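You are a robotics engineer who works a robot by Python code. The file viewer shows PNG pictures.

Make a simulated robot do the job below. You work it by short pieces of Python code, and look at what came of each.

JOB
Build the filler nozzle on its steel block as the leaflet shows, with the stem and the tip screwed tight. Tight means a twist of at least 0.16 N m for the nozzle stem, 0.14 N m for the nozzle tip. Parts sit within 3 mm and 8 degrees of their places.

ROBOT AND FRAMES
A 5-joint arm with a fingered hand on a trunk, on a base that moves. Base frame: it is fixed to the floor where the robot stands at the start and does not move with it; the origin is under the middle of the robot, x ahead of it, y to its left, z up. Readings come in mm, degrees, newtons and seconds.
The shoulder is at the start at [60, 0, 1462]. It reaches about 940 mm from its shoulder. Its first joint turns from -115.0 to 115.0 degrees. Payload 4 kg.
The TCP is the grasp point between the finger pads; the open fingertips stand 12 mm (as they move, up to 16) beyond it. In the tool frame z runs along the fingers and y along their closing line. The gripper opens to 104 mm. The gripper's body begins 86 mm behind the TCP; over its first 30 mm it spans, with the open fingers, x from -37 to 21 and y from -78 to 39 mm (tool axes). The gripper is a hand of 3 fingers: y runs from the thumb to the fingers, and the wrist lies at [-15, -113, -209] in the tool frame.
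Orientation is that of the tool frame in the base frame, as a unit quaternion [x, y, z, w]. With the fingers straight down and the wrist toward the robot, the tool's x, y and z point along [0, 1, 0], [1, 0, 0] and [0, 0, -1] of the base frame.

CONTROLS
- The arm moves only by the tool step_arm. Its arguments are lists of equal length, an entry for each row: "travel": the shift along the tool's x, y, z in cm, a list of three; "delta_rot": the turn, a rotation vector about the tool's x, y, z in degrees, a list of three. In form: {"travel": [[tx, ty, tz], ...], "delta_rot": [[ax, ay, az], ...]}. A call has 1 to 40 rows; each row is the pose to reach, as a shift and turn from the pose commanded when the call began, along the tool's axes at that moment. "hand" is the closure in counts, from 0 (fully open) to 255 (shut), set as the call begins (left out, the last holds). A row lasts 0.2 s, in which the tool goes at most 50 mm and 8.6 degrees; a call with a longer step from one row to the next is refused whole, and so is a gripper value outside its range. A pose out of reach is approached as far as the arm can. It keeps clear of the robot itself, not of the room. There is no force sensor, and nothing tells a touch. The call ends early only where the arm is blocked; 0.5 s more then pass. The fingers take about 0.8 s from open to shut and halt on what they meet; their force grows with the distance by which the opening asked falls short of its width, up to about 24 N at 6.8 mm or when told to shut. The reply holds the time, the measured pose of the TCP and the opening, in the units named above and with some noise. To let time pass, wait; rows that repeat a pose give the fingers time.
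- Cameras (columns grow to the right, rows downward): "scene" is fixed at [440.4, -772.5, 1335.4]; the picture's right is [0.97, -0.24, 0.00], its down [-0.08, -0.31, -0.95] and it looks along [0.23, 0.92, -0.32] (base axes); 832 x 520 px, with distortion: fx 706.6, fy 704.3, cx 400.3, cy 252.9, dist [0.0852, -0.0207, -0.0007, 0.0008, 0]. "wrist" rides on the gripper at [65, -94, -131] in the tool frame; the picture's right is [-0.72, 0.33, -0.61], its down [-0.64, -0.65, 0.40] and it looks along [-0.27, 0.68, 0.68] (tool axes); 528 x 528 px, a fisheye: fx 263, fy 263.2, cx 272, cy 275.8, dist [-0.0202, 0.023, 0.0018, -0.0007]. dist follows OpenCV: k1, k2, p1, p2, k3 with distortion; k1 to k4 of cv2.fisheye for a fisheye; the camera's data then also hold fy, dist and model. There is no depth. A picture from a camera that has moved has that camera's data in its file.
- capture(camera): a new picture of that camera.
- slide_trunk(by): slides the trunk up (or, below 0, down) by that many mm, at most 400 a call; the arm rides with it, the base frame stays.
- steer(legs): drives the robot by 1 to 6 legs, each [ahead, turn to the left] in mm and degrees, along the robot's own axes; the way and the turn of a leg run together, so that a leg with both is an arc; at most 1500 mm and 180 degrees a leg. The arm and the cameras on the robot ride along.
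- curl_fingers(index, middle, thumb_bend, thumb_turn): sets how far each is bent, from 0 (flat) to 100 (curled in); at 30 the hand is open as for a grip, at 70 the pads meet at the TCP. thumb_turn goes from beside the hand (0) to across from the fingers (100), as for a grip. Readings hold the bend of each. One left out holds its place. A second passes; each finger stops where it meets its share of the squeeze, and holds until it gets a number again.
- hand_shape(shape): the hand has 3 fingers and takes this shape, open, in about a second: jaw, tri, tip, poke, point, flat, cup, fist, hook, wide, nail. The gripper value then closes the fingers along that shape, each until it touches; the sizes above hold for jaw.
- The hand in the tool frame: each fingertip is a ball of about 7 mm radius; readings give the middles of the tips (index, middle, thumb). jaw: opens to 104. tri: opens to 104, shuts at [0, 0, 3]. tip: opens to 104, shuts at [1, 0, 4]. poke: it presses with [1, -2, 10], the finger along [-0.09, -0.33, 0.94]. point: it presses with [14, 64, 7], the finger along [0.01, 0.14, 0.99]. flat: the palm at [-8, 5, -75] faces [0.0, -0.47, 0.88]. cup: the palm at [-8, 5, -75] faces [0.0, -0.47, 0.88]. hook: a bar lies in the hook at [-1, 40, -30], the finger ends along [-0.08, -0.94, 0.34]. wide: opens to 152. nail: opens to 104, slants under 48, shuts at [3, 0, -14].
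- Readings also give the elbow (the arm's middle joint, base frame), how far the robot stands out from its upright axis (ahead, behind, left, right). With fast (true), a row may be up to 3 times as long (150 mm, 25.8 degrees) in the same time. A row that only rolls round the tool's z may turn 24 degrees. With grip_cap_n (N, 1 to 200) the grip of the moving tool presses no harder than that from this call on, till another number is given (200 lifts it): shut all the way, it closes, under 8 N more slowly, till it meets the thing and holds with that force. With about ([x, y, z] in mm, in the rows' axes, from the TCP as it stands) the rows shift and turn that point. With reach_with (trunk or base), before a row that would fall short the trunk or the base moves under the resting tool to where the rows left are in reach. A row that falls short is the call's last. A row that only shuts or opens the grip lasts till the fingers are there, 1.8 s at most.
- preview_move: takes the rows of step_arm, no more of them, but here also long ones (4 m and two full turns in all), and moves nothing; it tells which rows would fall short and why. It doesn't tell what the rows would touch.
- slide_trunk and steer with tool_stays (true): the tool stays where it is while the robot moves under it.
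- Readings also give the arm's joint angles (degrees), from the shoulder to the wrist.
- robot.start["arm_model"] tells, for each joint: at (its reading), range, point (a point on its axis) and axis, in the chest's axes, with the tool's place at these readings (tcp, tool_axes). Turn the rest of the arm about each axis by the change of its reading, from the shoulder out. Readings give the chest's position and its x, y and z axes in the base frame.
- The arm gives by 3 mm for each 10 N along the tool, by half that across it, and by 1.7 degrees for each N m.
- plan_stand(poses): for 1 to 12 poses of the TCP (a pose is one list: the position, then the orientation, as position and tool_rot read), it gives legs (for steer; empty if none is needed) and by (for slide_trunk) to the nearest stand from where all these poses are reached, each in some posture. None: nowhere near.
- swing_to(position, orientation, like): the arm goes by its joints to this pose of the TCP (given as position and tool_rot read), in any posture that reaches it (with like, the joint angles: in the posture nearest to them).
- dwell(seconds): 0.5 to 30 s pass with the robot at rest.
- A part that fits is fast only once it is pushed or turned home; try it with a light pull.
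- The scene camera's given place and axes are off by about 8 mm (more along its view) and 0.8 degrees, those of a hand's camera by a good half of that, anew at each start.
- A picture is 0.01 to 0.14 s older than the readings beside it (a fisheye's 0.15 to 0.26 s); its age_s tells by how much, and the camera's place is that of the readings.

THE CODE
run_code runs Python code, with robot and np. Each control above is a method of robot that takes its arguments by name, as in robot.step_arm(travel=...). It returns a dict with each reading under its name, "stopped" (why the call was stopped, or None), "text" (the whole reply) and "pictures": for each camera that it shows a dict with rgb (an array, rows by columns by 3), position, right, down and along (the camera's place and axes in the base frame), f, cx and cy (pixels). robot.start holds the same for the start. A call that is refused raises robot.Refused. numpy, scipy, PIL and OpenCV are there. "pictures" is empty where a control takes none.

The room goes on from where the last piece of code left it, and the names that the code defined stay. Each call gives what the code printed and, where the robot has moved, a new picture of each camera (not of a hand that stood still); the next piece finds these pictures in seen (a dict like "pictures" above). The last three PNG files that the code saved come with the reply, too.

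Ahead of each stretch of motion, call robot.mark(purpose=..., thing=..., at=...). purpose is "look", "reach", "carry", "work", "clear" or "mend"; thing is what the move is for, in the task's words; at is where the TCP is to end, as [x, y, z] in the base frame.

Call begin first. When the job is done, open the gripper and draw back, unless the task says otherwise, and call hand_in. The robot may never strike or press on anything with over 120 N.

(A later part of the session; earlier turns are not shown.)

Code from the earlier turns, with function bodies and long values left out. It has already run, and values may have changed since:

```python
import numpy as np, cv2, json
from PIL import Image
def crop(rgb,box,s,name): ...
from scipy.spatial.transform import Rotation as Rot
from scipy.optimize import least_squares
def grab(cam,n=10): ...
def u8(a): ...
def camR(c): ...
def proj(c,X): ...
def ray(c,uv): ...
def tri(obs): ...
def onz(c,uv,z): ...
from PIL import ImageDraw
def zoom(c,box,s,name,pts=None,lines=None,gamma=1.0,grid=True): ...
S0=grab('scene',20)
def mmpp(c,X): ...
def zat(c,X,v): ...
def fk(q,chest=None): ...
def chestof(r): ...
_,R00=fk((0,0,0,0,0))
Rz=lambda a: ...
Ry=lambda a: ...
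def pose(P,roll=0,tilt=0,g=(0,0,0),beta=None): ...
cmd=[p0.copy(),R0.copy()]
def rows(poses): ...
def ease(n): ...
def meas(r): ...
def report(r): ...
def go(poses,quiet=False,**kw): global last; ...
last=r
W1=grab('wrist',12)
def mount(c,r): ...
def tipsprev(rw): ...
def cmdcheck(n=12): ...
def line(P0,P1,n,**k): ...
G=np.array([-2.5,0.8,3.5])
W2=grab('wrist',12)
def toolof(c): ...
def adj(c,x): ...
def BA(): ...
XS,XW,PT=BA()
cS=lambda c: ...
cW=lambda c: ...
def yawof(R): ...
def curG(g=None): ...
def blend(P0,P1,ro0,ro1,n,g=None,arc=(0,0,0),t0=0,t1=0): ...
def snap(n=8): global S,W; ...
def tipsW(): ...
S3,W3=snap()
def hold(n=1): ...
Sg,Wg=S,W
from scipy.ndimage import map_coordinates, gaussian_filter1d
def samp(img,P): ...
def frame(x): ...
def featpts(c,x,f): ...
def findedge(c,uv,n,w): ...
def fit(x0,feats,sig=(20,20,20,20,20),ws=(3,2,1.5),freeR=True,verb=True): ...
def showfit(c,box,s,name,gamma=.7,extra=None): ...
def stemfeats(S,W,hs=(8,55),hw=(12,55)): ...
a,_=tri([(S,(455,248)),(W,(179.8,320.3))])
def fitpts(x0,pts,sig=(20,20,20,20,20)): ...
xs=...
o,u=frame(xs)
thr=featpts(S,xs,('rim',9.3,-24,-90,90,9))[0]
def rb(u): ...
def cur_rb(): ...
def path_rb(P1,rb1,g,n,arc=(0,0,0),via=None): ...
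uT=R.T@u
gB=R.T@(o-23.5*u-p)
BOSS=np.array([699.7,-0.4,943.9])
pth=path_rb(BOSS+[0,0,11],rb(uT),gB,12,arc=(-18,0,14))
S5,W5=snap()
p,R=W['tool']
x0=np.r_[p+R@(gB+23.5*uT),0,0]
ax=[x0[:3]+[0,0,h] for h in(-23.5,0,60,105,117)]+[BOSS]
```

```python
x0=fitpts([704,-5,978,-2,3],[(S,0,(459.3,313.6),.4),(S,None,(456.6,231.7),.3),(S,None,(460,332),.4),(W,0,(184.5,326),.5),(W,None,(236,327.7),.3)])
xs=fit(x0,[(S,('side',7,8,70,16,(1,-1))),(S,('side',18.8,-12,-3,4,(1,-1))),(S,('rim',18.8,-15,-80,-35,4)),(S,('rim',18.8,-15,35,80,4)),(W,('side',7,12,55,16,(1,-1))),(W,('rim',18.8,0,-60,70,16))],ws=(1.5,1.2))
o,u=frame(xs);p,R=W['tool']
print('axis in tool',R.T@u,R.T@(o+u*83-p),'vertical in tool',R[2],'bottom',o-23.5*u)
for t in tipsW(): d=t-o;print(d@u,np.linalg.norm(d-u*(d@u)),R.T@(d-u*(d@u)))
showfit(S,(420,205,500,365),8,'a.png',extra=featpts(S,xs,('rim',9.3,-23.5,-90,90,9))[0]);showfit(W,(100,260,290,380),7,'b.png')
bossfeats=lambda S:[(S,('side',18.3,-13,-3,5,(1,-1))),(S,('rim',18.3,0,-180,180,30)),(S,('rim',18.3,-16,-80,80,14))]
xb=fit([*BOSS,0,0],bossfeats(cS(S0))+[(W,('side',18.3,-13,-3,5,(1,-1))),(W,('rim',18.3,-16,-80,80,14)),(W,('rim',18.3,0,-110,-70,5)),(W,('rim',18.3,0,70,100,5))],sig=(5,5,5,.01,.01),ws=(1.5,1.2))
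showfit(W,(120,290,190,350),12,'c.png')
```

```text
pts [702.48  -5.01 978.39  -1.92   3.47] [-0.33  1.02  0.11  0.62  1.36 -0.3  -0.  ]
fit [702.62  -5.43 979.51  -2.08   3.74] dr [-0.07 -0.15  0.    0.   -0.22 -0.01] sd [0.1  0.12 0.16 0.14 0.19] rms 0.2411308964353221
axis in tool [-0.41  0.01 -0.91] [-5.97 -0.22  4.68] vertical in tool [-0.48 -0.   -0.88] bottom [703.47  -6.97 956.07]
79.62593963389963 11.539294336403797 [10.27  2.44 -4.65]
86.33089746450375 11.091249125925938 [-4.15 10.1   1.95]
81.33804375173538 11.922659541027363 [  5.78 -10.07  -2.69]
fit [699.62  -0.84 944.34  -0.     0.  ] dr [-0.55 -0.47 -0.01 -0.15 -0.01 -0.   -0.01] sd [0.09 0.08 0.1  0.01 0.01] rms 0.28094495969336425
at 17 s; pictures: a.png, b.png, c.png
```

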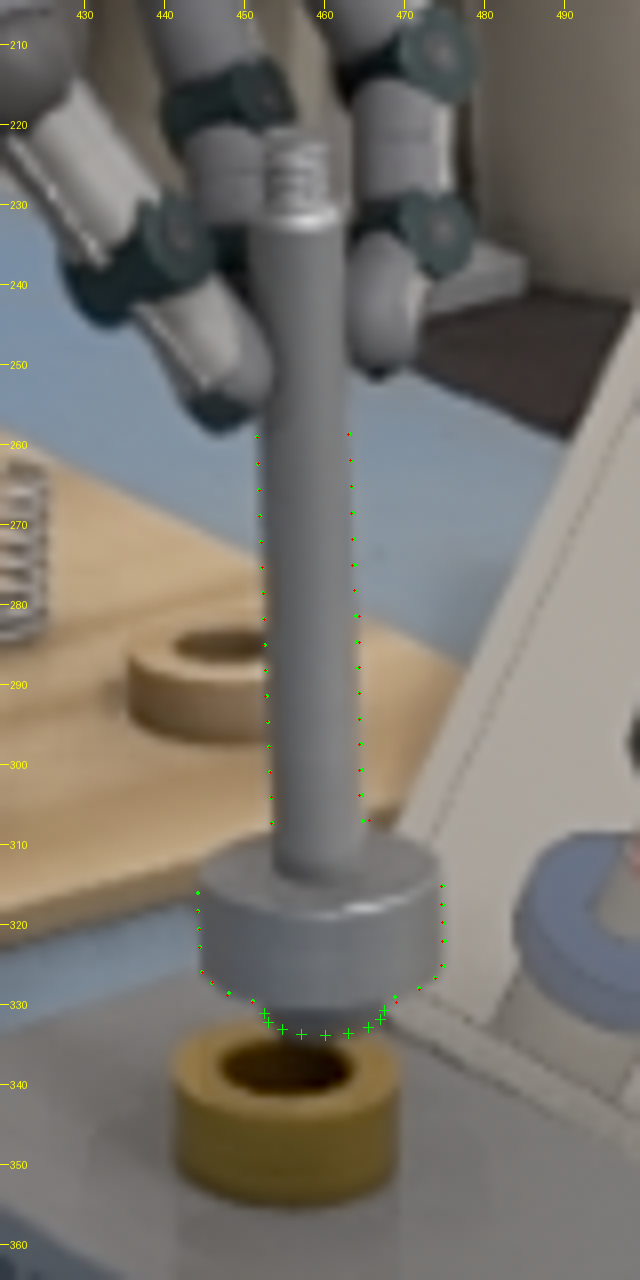

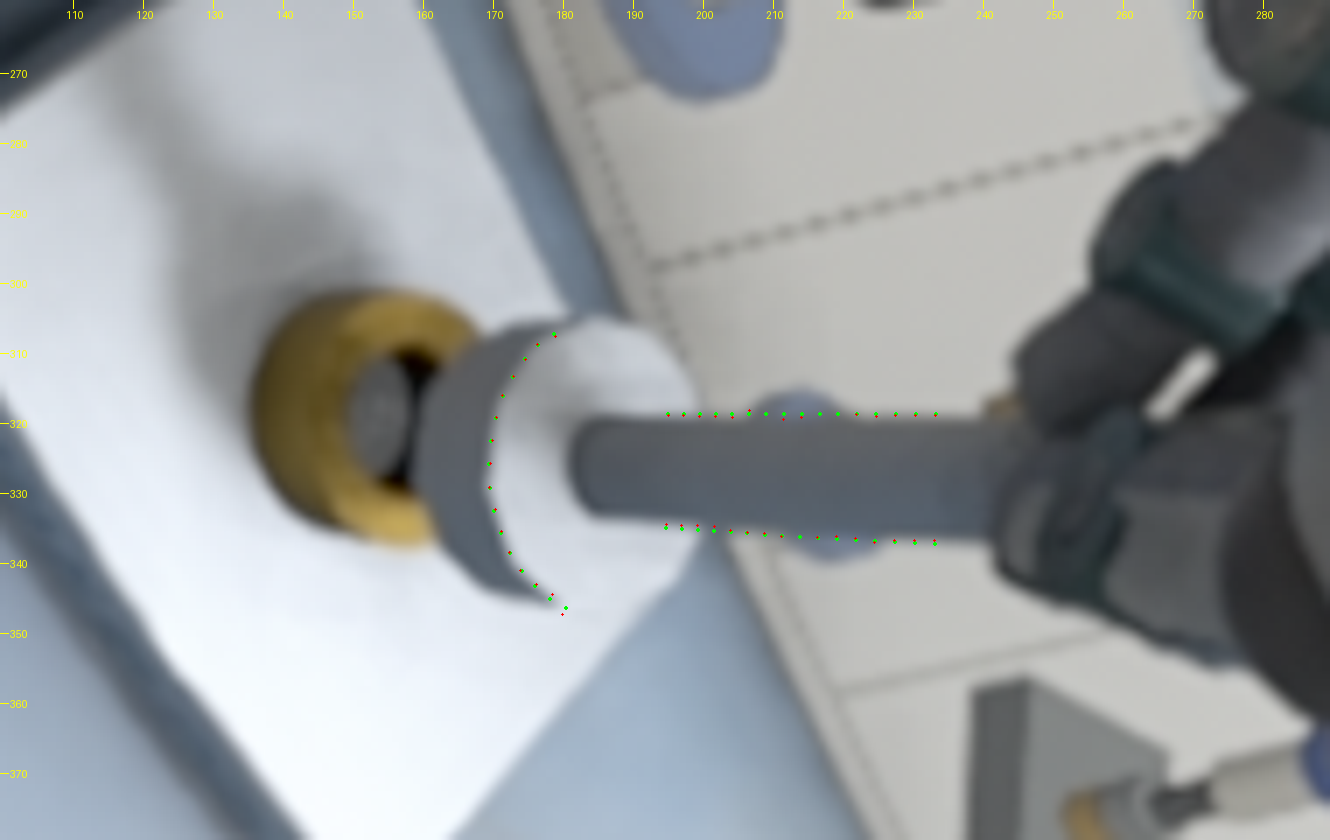

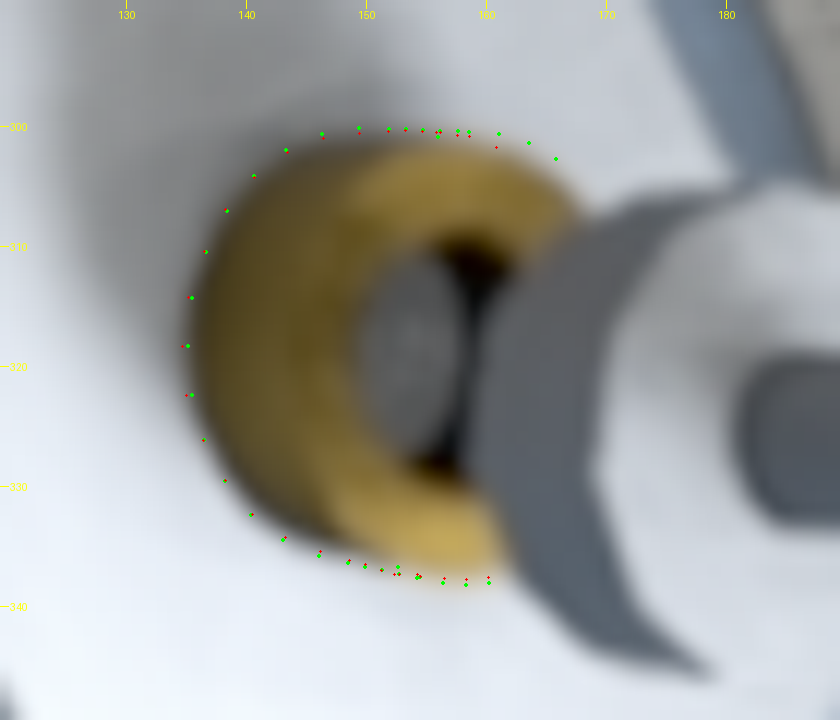

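```python
BOSS=xb[:3].copy()
bot=o-23.5*u
uT=R.T@u;gB=R.T@(bot-p)
cb=cmd[0]+cmd[1]@gB; OFF=bot-cb; print('off',OFF)
a=np.array(cur_rb());b=np.array(rb(uT));print(a,b)
B=BOSS-OFF
K=[(cb+(B-cb)*[.35,.35,0]+[0,0,-2],0),(cb+(B-cb)*[.85,.85,0]+[0,0,-5.5],0),(B+[0,0,3],0),(B+[0,0,.5],0),(B+[0,0,-1.5],.1),(B+[0,0,-2.5],.5),(B+[0,0,-3.3],.85),(B+[0,0,-4],1)]
pth=[pose(P,roll=(a+(b-a)*s)[0],beta=(a+(b-a)*s)[1],g=gB) for P,s in K]
r=go(pth)
S6,W6=snap()
p,R=W['tool'];x0=np.r_[p+R@(gB+23.5*uT),0,0]
ax=[x0[:3]+[0,0,h] for h in(-23.5,0,60,105,117)]+[BOSS]
sf=lambda:[(S,('side',7,8,65,16,(1,-1))),(S,('side',18.8,-12,-3,4,(1,-1))),(S,('rim',18.8,-15,-80,80,12)),(W,('side',7,12,55,16,(1,-1))),(W,('rim',18.8,0,-60,70,16))]
xs=fit(x0,sf())
showfit(S,(420,215,500,365),8,'a.png',extra=list(proj(S,ax)));showfit(W,(100,260,290,380),7,'b.png',extra=list(proj(W,ax)))
```

```text
off [-0.38  1.16 -0.43]
[-42.34 134.46] [-36.8  136.34]
t 19.1 stopped None pos [ 696.5    5.4 1051.5] err [-0.01  0.9   2.44] roterr [-0.07  0.    0.09] w 2.0 bend [71.0, 68.0, 69.0, 100.0] tips [[5.7, 2.2, 3.1], [-12.5, 10.3, 4.1], [1.2, -9.2, 2.4]] q [ -1.3  40.2 100.5  -4.4 -36.9] chest [0.1, 0.2, 1263.9]
tool(cam) [ 696.86    5.63 1053.61] vs cmd [0.34 1.13 4.55] [ 0.03 -0.15  0.14]
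fit [703.41  -1.13 967.63  -2.38   0.08] dr [-0.06  0.21 -0.   -0.11  0.01] sd [0.1  0.18 0.19 0.16 0.28] rms 0.2642292383932164
at 19 s; pictures: scene, wrist, a.png, b.png
```

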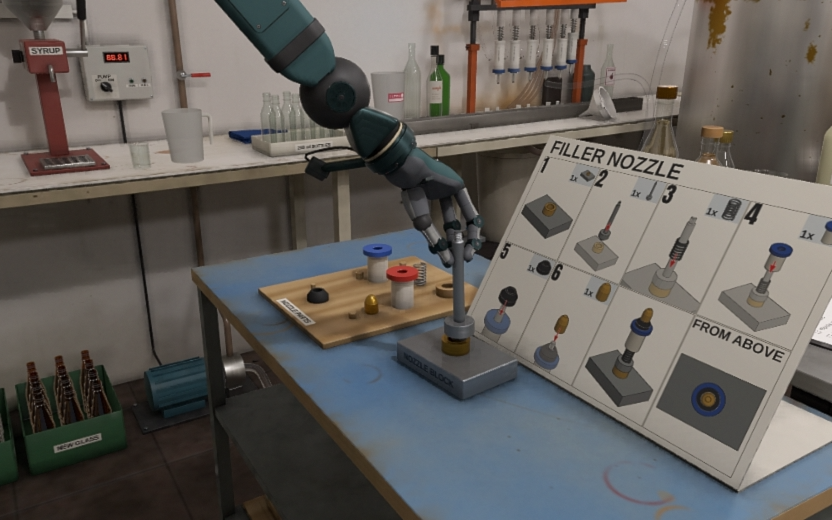

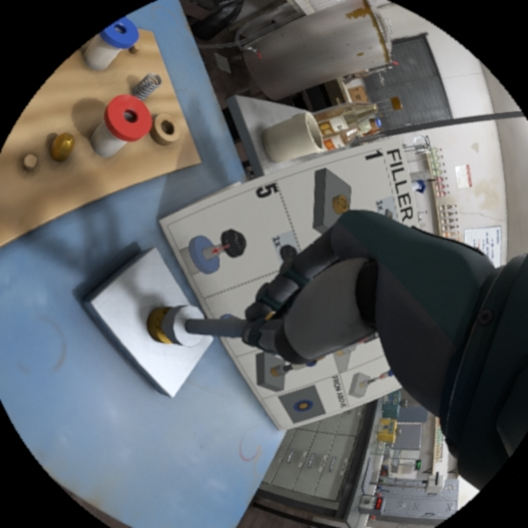

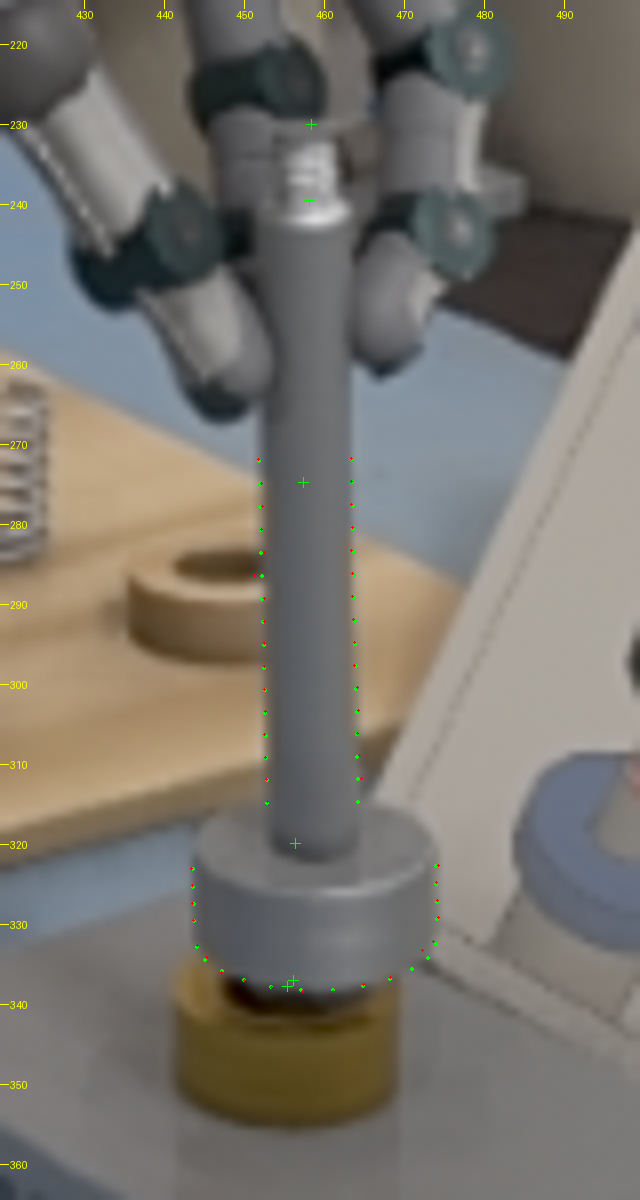

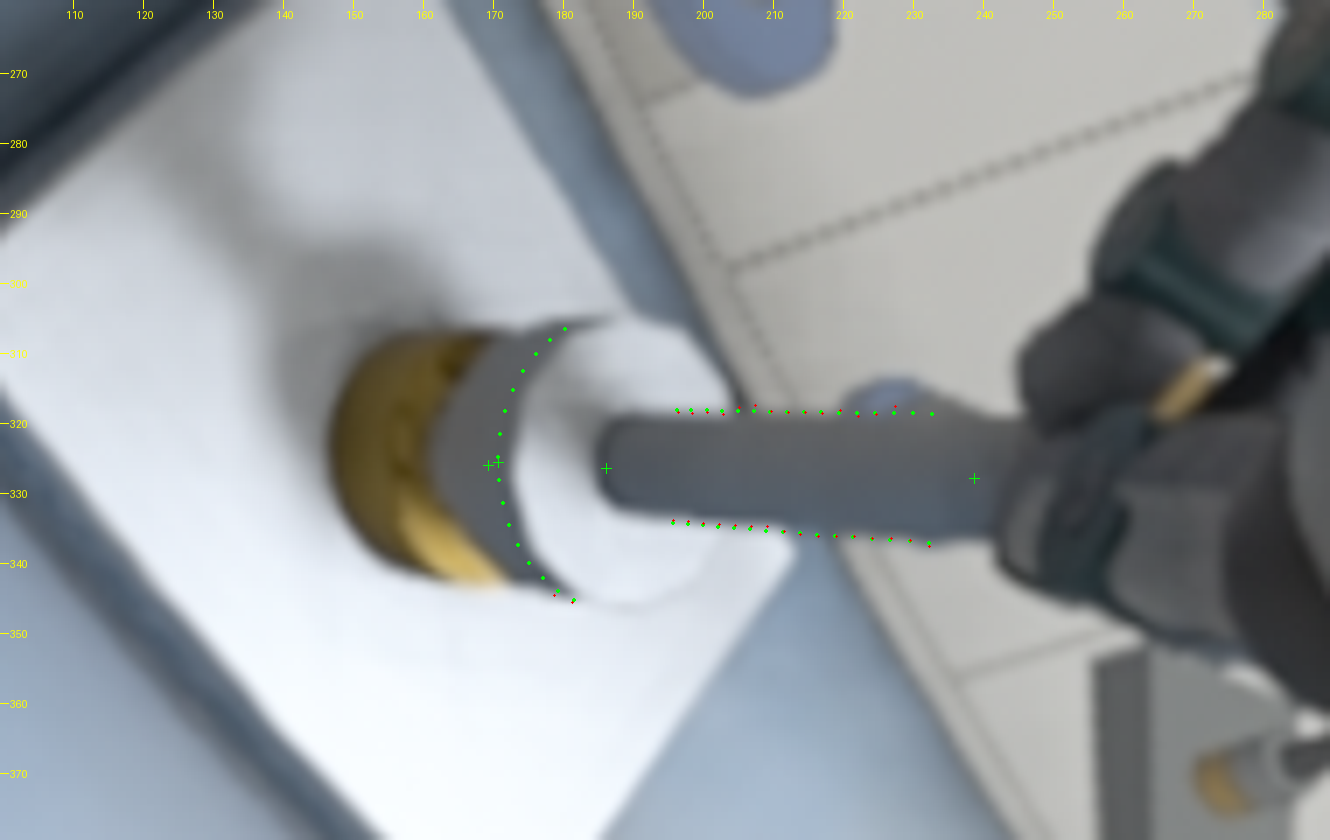

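```python
Kc=np.array([PT[k] for k in('k0','k1','k2','k3')]);print(Kc.mean(0),np.linalg.norm(Kc-np.roll(Kc,1,0),axis=1))
def rect(b):
    c=np.array([b[0],b[1],b[2]]);R_=Rz(b[3]);return np.array([c+R_@[sx*b[4]/2,sy*b[5]/2,0] for sx,sy in((1,1),(-1,1),(-1,-1),(1,-1))])
BL=np.array([699.65,-0.6,927.5,23.5,87.6,127.6]);print(rect(BL))
def edgepts(c,K,n=14):
    P=[];T=[]
    for i in range(4):
        for s in np.linspace(.06,.94,n): P.append(K[i]+(K[(i+1)%4]-K[i])*s);T.append(K[(i+1)%4]-K[i])
    P=np.array(P);T=np.array(T);uv=proj(c,P);t=proj(c,P+.001*T)-uv;t/=np.linalg.norm(t,axis=1)[:,None]
    return uv,np.stack([-t[:,1],t[:,0]],1)
def locW(W,verb=True,name=None):
    x=np.zeros(6);K=rect(BL)
    for w in(4,2.5,1.5):
        uv,n=edgepts(adj(W,x),K);E,m=findedge(W,uv,n,w)
        ins=samp(W['rgb'],E-n*2.5*np.sign(((uv-uv.mean(0))*n).sum(1))[:,None]);out=samp(W['rgb'],E+n*2.5*np.sign(((uv-uv.mean(0))*n).sum(1))[:,None])
        m=m*(ins.mean(1)>out.mean(1)+8)*(ins.mean(1)>110)*(np.hypot(uv[:,0]-264,uv[:,1]-270)<255)*(uv.max(1)<524)
        def res(y):
            uv,n=edgepts(adj(W,y[:6]),K);return np.r_[y[:3]/.8,y[3:6]/.12,y[6]/.4,(((E-uv)*n).sum(1)-y[6])*m/.4]
        s=least_squares(res,np.r_[x,0],loss='cauchy');x=s.x[:6]
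    if verb: print('loc',s.x,'world',x[:3]@camR(W),'n',(m>0).sum(),'med',np.median(np.abs(s.fun[7:][m>0]))*.4)
    W2=adj(W,x)
    if name:
        uv,_=edgepts(W2,K);lo=np.maximum(uv.min(0)-15,0).astype(int);hi=np.minimum(uv.max(0)+15,528).astype(int);zoom(W2,(*lo,*hi),6,name,pts=uv[m>0])
    return W2
for w in (cW(W1),cW(W2),W5,W6): locW(w)
Wl=locW(W6,name='a.png')
W=Wl;xs=fit(xs,sf());o,u=frame(xs);print('bottom',o-23.5*u)
showfit(W,(130,290,260,360),9,'b.png',extra=featpts(W,[699.65,-.6,944,0,0],('rim',18,-16.5,-90,90,9))[0])
```

```text
[699.65  -0.6  927.47] [128.51  87.97 127.28  87.02]
[[714.38  75.37 927.5 ]
 [634.04  40.44 927.5 ]
 [684.92 -76.57 927.5 ]
 [765.26 -41.64 927.5 ]]
loc [-0.1   0.14  0.01  0.04  0.03 -0.05  0.47] world [-0.11 -0.06 -0.12] n 50 med 0.06348762183926754
loc [ 0.14 -0.03  0.17 -0.04 -0.    0.01  0.3 ] world [ 0.21 -0.07 -0.02] n 38 med 0.10289556159064306
loc [ 0.49 -0.96 -0.01 -0.01 -0.03  0.2   0.46] world [0.35 0.9  0.48] n 51 med 0.12447186471733768
loc [-1.01  0.17 -0.43  0.05  0.03  0.15  0.5 ] world [-0.89  0.08 -0.66] n 49 med 0.08683587048357455
loc [-1.01  0.17 -0.43  0.05  0.03  0.15  0.5 ] world [-0.89  0.08 -0.66] n 49 med 0.08683587048357455
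fit [703.3   -1.86 968.72  -2.44   0.24] dr [-0.07  0.21  0.01 -0.06 -0.03] sd [0.11 0.15 0.2  0.16 0.26] rms 0.29903338080592456
bottom [704.3   -1.96 945.24]
at 19 s; pictures: a.png, b.png
```

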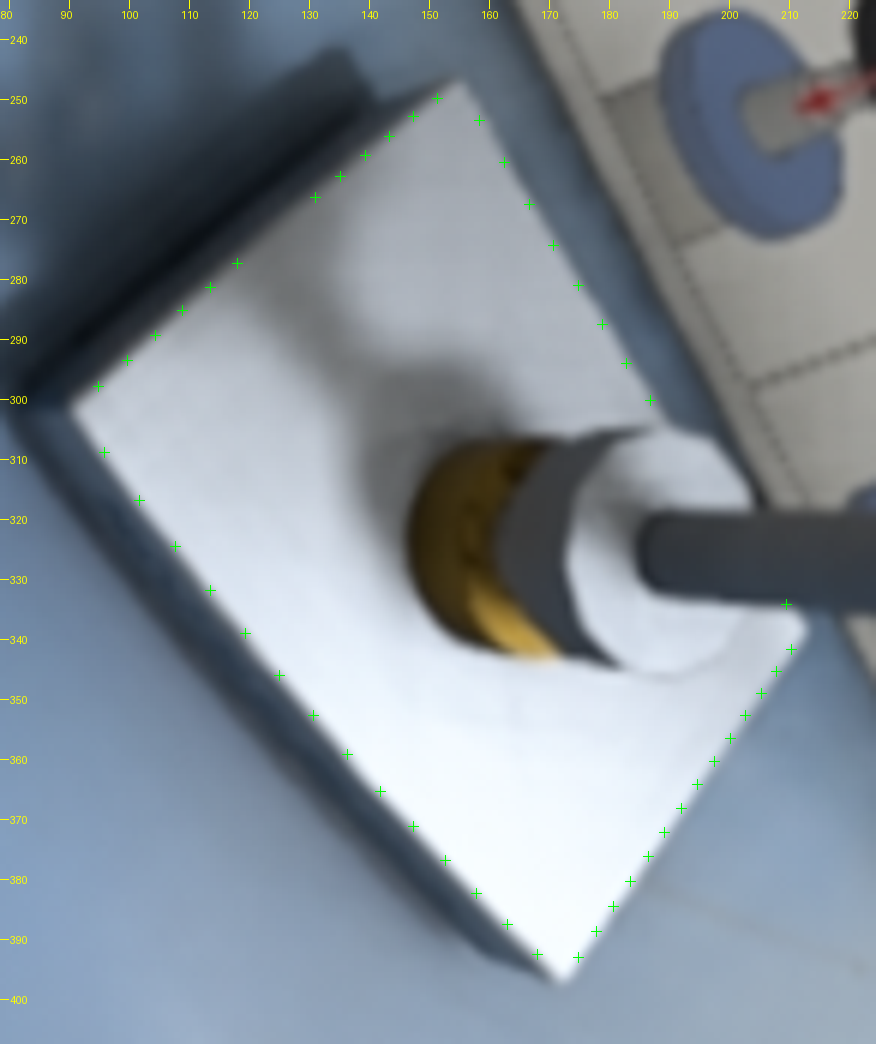

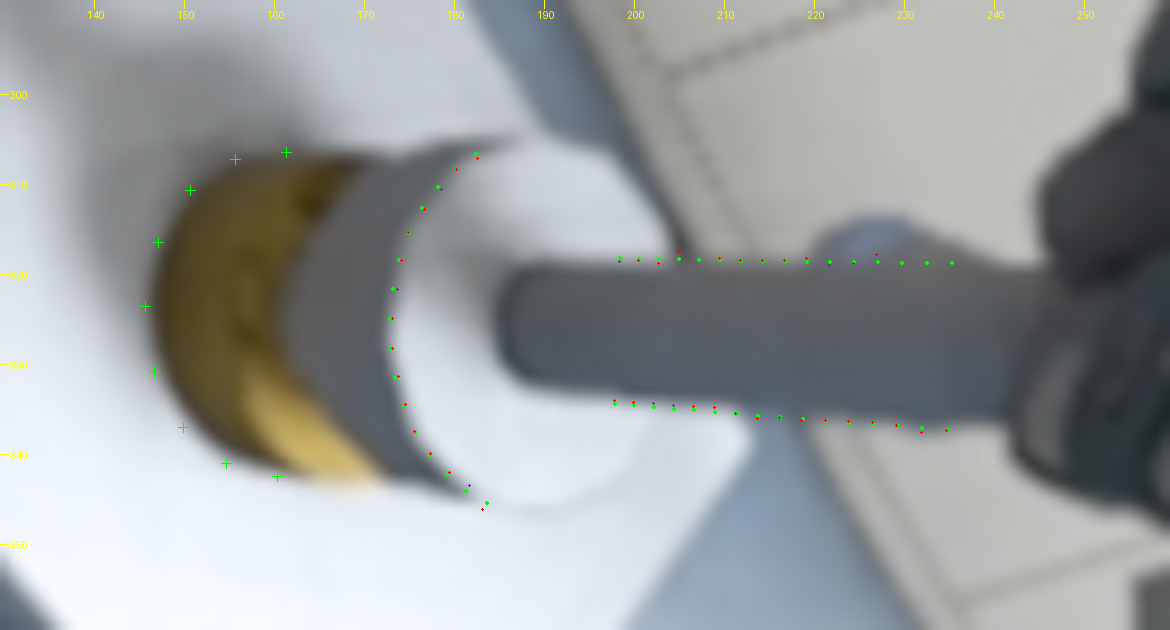

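```python
BOSS=np.array([699.65,-0.7,944.3])
def shift(ds,g=None):
    g=G if g is None else g;P=cmd[0]+cmd[1]@np.array(g);a=cur_rb()
    return [pose(P+np.array(d),roll=a[0],beta=a[1],g=g) for d in ds]
robot.mark(purpose='mend',thing='nozzle stem',at=(cmd[0]+[-4.6,1.3,0]).tolist())
r=go(shift([(0,0,4),(-2,.6,5.5),(-4.6,1.3,5.5)],g=gB))
snap();W=locW(W)
xs=fit(xs+[-4.6,1.3,1.5,0,0],sf());o,u=frame(xs);print('bottom',o-23.5*u)
showfit(S,(420,215,500,365),8,'a.png',extra=featpts(S,xs,('rim',9.3,-23.5,-90,90,9))[0]);showfit(W,(130,290,260,360),9,'b.png')
```

```text
t 20.0 stopped None pos [ 692.     5.8 1053.7] err [ 0.1   0.   -0.86] roterr [-0.03  0.08 -0.1 ] w 2.9 bend [71.0, 68.0, 68.0, 100.0] tips [[5.7, 2.2, 3.1], [-12.5, 10.3, 4.1], [-0.2, -9.3, 1.6]] q [ -1.4  39.3 101.7  -4.6 -36.8] chest [0.7, 0.0, 1263.9]
tool(cam) [ 691.09    6.55 1055.54] vs cmd [-0.8   0.75  0.98] [ 0.08 -0.06  0.1 ]
loc [ 0.58 -0.03  0.14  0.09 -0.21 -0.01  0.79] world [ 0.4  -0.1   0.43] n 51 med 0.09393365722803493
fit [698.77  -2.71 972.02  -2.29   1.22] dr [-0.04 -0.05  0.01 -0.28 -0.27] sd [0.11 0.13 0.44 0.17 0.22] rms 0.4997838202477318
bottom [699.71  -3.21 948.55]
at 20 s; pictures: scene, wrist, a.png, b.png
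```

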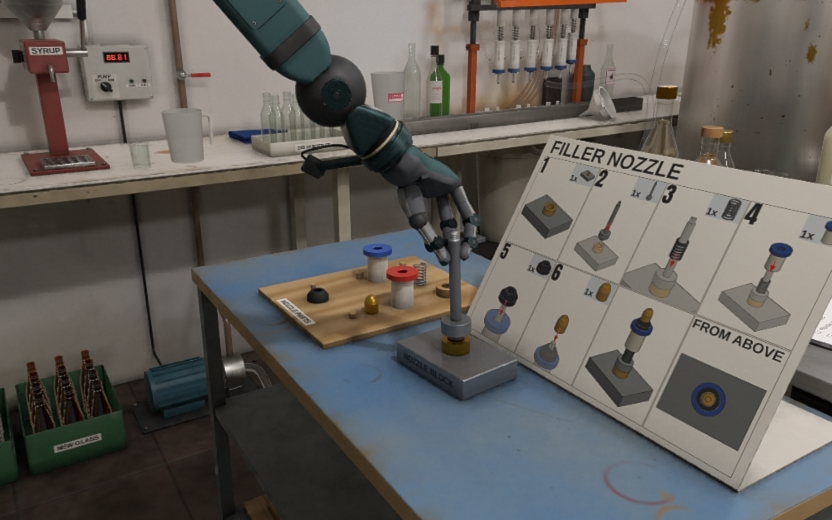

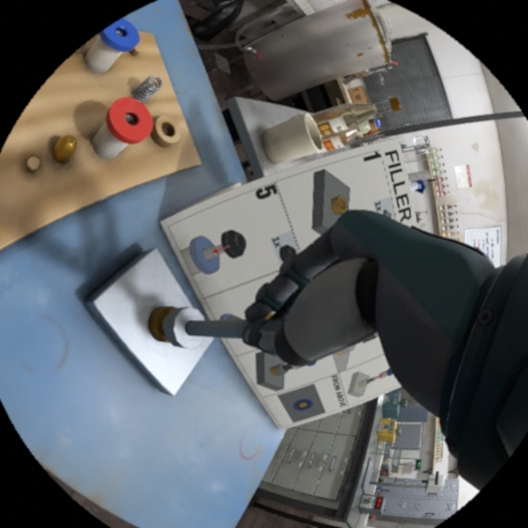

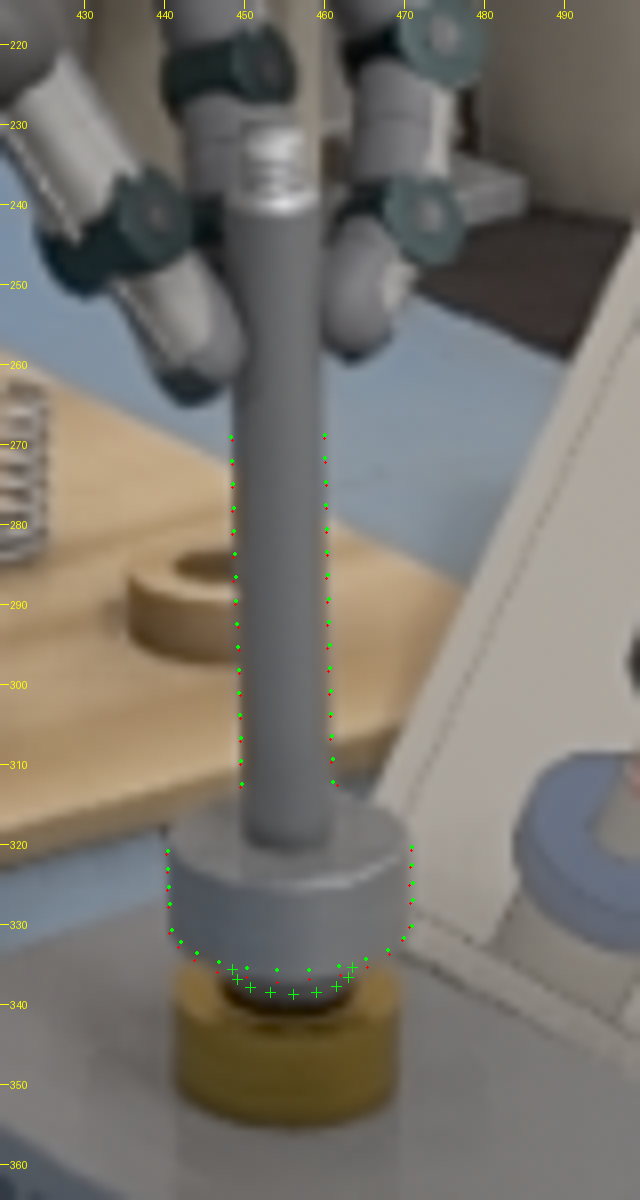

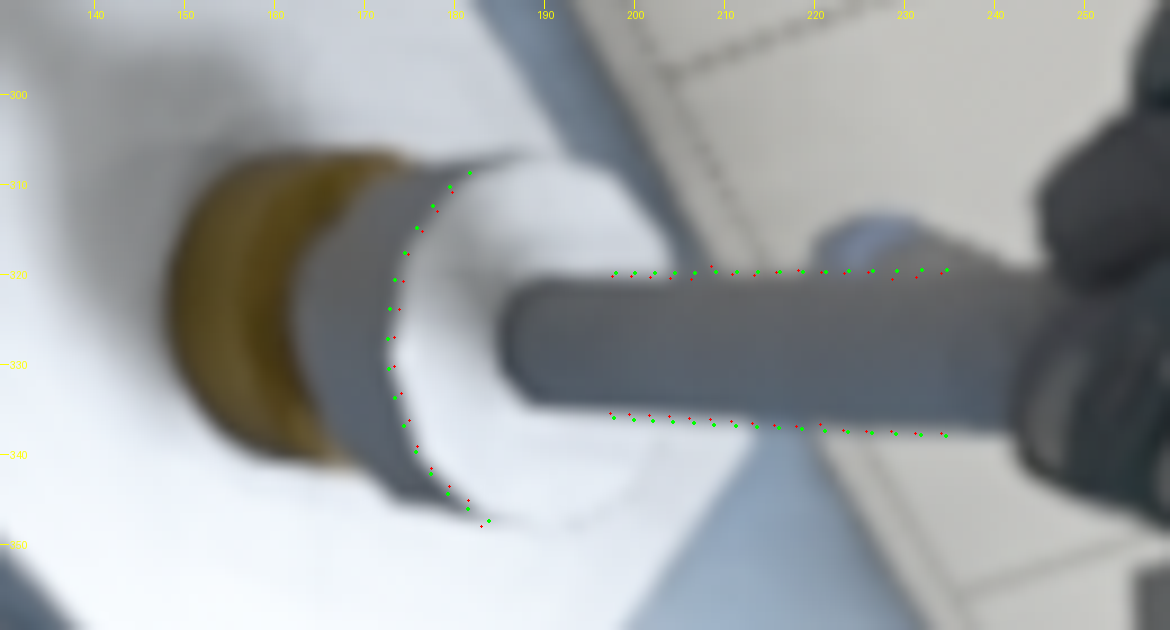

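```python
robot.mark(purpose='carry',thing='nozzle stem',at=(cmd[0]+[-.3,2.8,-6]).tolist())
r=go(shift([(-.3,2.8,-.5),(-.3,2.8,-3),(-.3,2.8,-6)],g=gB))
snap();W=locW(W)
xs=fit(xs+[-.3,2.8,-6,0,0],sf());o,u=frame(xs);print('bottom',o-23.5*u)
showfit(S,(420,215,500,365),8,'a.png',extra=featpts(S,xs,('rim',9.3,-23.5,-90,90,9))[0]);showfit(W,(130,290,260,360),9,'b.png')
```

```text
t 21.0 stopped None pos [ 692.8    9.8 1049.4] err [1.23 1.22 0.84] roterr [ 0.1  -0.1  -0.15] w 3.2 bend [71.0, 66.0, 68.0, 100.0] tips [[5.1, 2.7, 3.4], [-13.9, 11.5, 4.8], [-1.3, -7.0, 1.3]] q [ -1.6  40.  101.4  -5.2 -36.6] chest [1.0, 0.1, 1263.9]
tool(cam) [ 694.47    9.11 1051.06] vs cmd [2.9  0.53 2.5 ] [ 0.16 -0.3  -0.05]
loc [-0.82 -0.13 -0.44  0.03  0.04  0.04  0.6 ] world [-0.74  0.33 -0.46] n 51 med 0.10948679243412796
fit [699.82  -0.57 965.92  -0.35   0.26] dr [-0.24 -0.12  0.01 -0.18 -0.02] sd [0.11 0.13 0.17 0.18 0.23] rms 0.3074321178894186
bottom [699.96  -0.68 942.42]
at 21 s; pictures: scene, wrist, a.png, b.png
```

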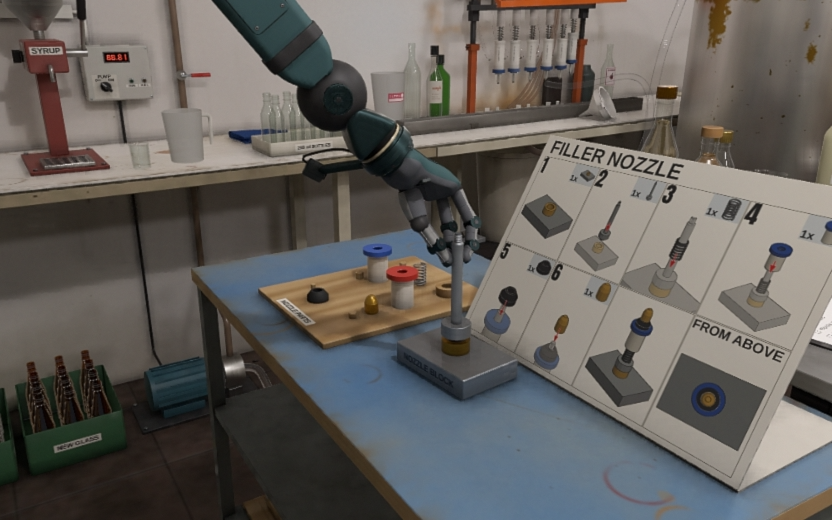

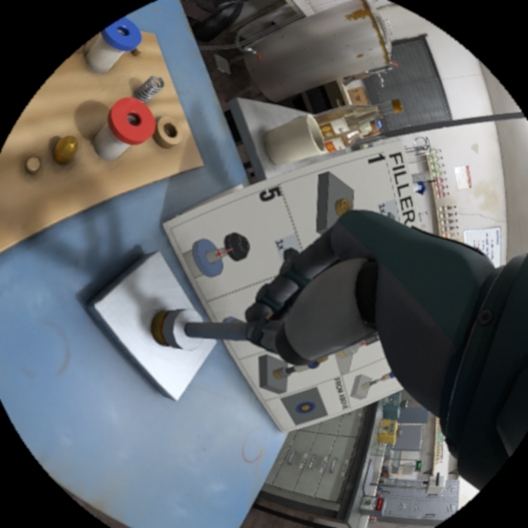

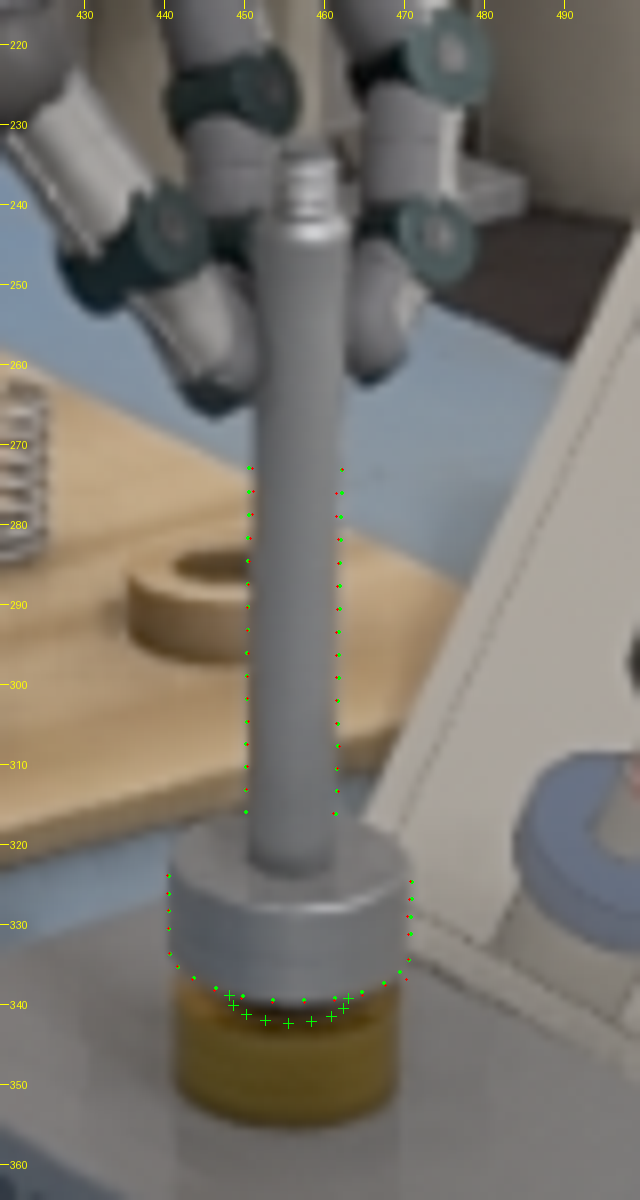

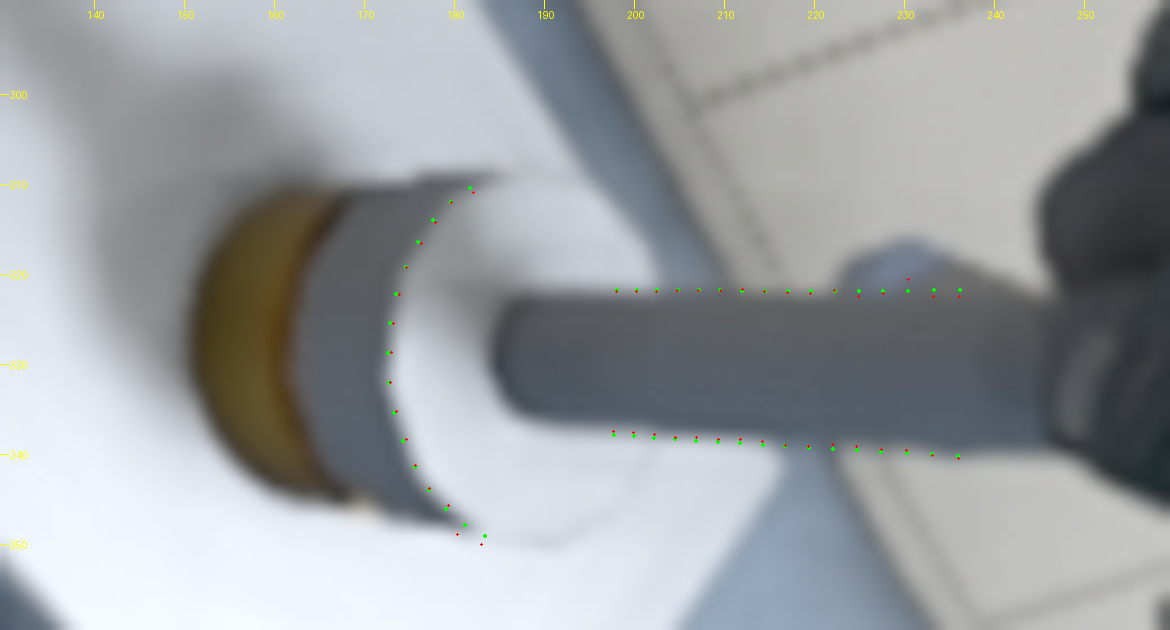

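```python
pm=(np.array(last['position'])+W['tool'][0]+[-.74,.33,-.46])/2;Rm=cmd[1]
zg=(pm+np.array(last['fingertips'])[1:].mean(0)@Rm.T)[2]
g1=Rm.T@(np.r_[BOSS[:2],zg]-pm);print(g1,zg,cmd[0]+cmd[1]@g1)
OFF=np.array([-0.3,0.6,0.3])
def stroke(P1,ro1,g,n=None,tilt=0,step=7.0):
    P0=cmd[0]+cmd[1]@np.array(g);ro0=cur_rb()[0];P1=np.array(P1,float)
    t0=-np.degrees(np.arcsin(cmd[1][2,1]))
    for n in range(n or 2,41):
        t=np.arange(1,n+1)/n;ss=t*t*(3-2*t)*0.45+0.55*t
        out=[pose(P0+(P1-P0)*np.array([min(1,3*s),min(1,3*s),s]),roll=ro0+(ro1-ro0)*s,tilt=t0+(tilt-t0)*s,g=g) for s in ss]
        Rs=[cmd[1]]+[o[1] for o in out]
        if max(np.degrees(Rot.from_matrix(a.T@b).magnitude()) for a,b in zip(Rs,Rs[1:]))<8.4: break
    return out
pth=stroke(np.r_[BOSS[:2],zg-1.8]-OFF,45,g1);print(len(pth),yawof(cmd[1]),yawof(pth[-1][1]))
print(robot.preview_move(**rows(pth))['text'])
robot.mark(purpose='work',thing='nozzle stem',at=pth[-1][0].tolist())
r=go(pth)
snap();W=locW(W)
zoom(S,(410,205,520,365),8,'a.png',gamma=.7);zoom(W,(60,290,280,470),6,'b.png',gamma=.7)
```

```text
[-11.2    0.33   4.67] 1050.3789406516187 [ 697.96   -1.74 1048.94]
13 30.196240754693562 -37.12614294297967
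every row is in reach
fingertips at the last pose, as now bent (base frame): [[709.0, 9.0, 1059.0], [708.0, -9.0, 1047.0], [698.0, 9.0, 1056.0]]
t 24.0 stopped None pos [ 705.9    5.6 1058.5] err [1.87 0.97 0.44] roterr [-0.34 -0.44  0.53] w 2.9 bend [72.0, 67.0, 69.0, 100.0] tips [[5.8, 0.4, 2.3], [-9.5, 10.9, 5.4], [0.0, -7.4, 1.7]] q [  2.6  40.2 104.8 -12.2  44.6] chest [0.6, 1.1, 1262.6]
tool(cam) [ 704.95    6.7  1059.75] vs cmd [0.93 2.07 1.69] [-0.39 -0.54  0.33]
loc [ 0.09  0.49 -0.16  0.07 -0.02  0.89  0.53] world [-0.48  0.02 -0.2 ] n 34 med 0.13042066343388456
at 24 s; pictures: scene, wrist, a.png, b.png
```

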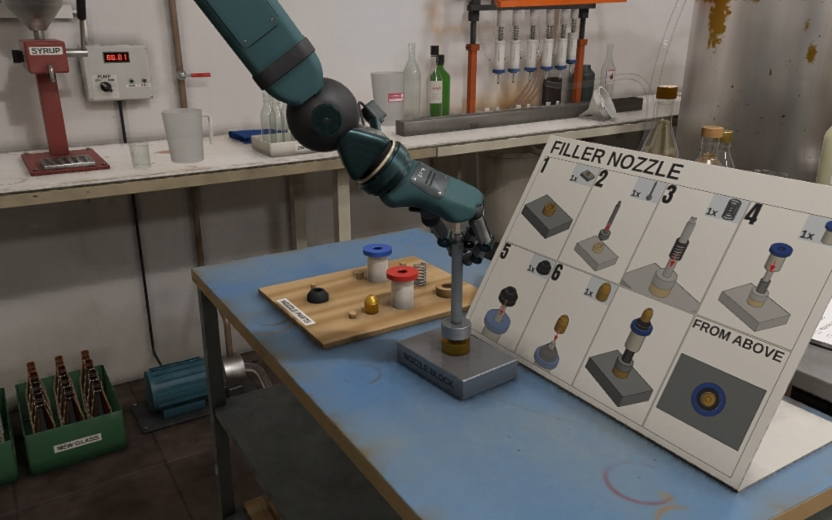

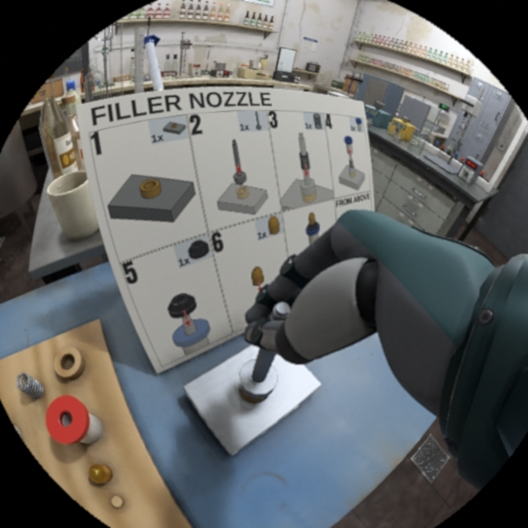

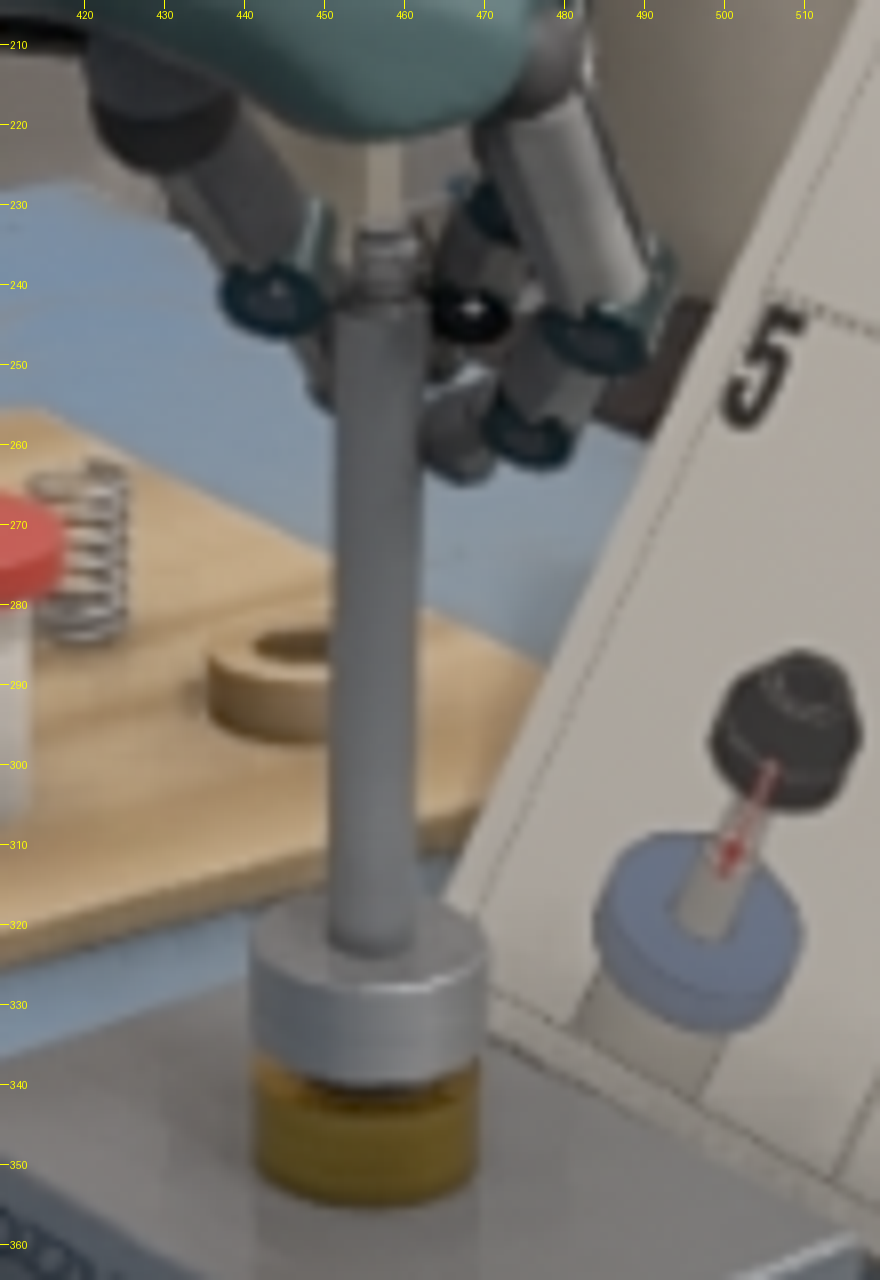

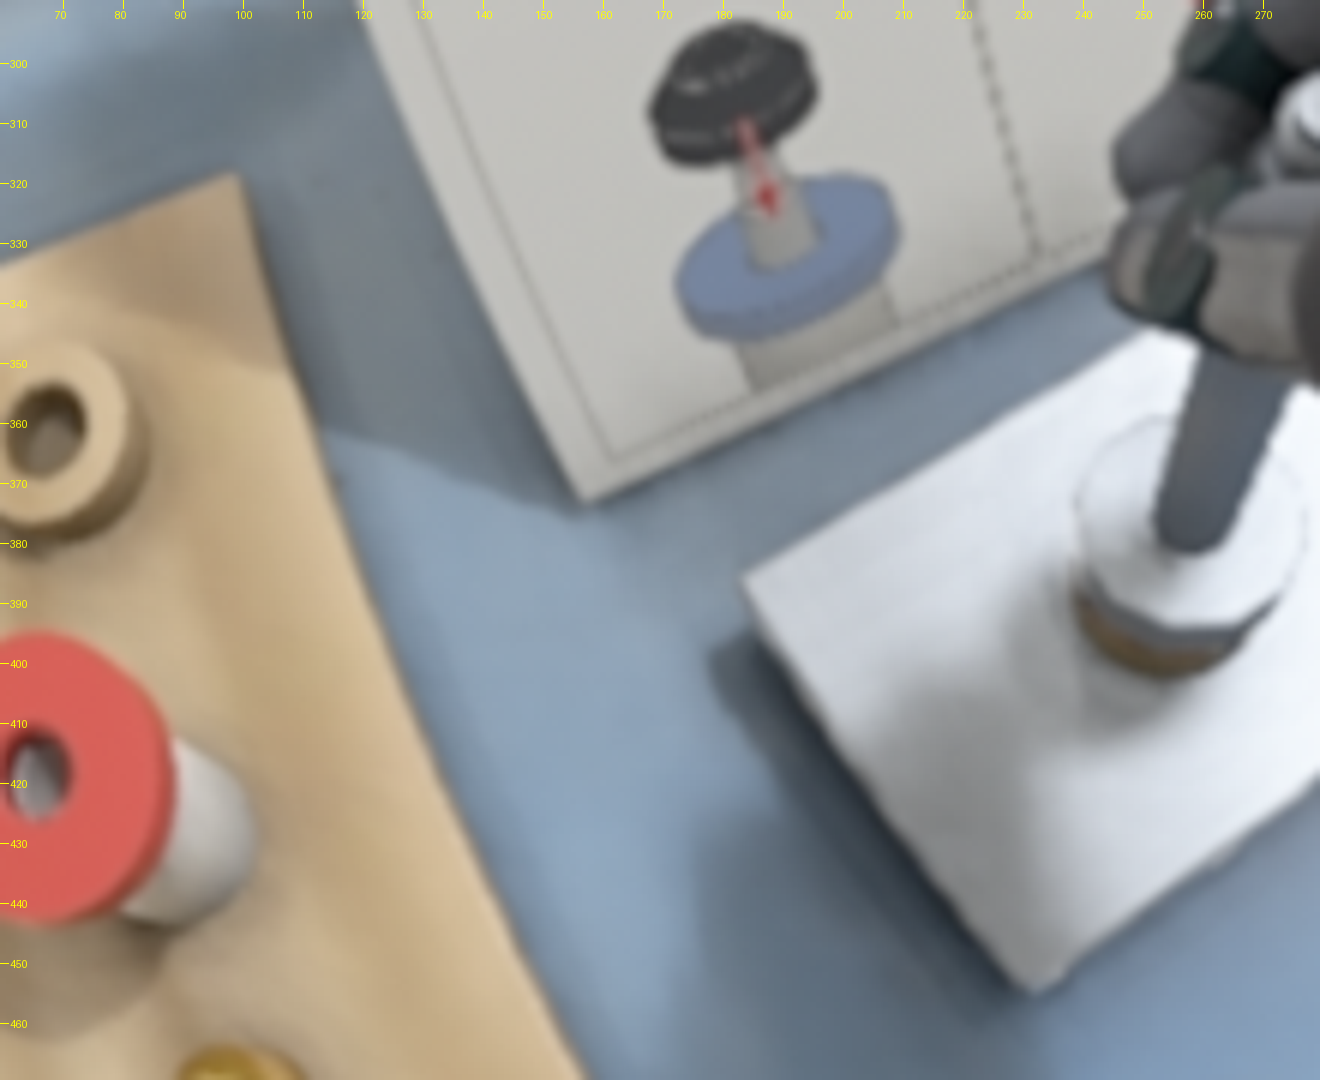

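```python
def lk(A,B,box):
    a=cv2.cvtColor(A['rgb'].astype(np.float32),cv2.COLOR_RGB2GRAY);b=cv2.cvtColor(B['rgb'].astype(np.float32),cv2.COLOR_RGB2GRAY)
    ys,xs_=np.mgrid[box[1]:box[3],box[0]:box[2]];t=a[ys,xs_]
    def res(d): return (map_coordinates(b,[ys+d[1],xs_+d[0]],order=3)*d[2]+d[3]-t).ravel()
    return least_squares(res,[0,0,1,0],loss='soft_l1',f_scale=3,diff_step=None,x_scale=[1,1,.1,10]).x[:2]
def blockmove(S): return [lk(S0,S,b) for b in((390,336,408,366),(452,372,476,404),(505,354,522,384))]
def collarz(S,z0):
    return fit([*BOSS[:2],z0,0,0],[(S,('rim',18.6,-15,-50,50,14)),(S,('rim',18.6,0,105,150,6)),(S,('rim',18.6,0,-150,-105,6))],sig=(.01,.01,5,.01,.01),verb=False,ws=(1.5,1.2))[2]
S7=fit.feats[0][0]
print(blockmove(S7),blockmove(S))
print(collarz(S7,966),collarz(S,965.3),lk(S7,S,(444,318,468,332)))
Sprev=S
im=Image.new('RGB',(1440,840));im.paste(zoom(S7,(432,305,482,362),14,None,gamma=.7),(0,0));im.paste(zoom(S,(432,305,482,362),14,None,gamma=.7),(720,0));im.save('a.png')
```

```text
[array([-0.  ,  0.15]), array([0.  , 0.01]), array([0., 0.])] [array([-0.02,  0.75]), array([ 0.04, -0.01]), array([ 0.  , -0.05])]
965.6477081787536 965.6041487453742 [0.02 0.08]
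at 24 s; pictures: a.png
```

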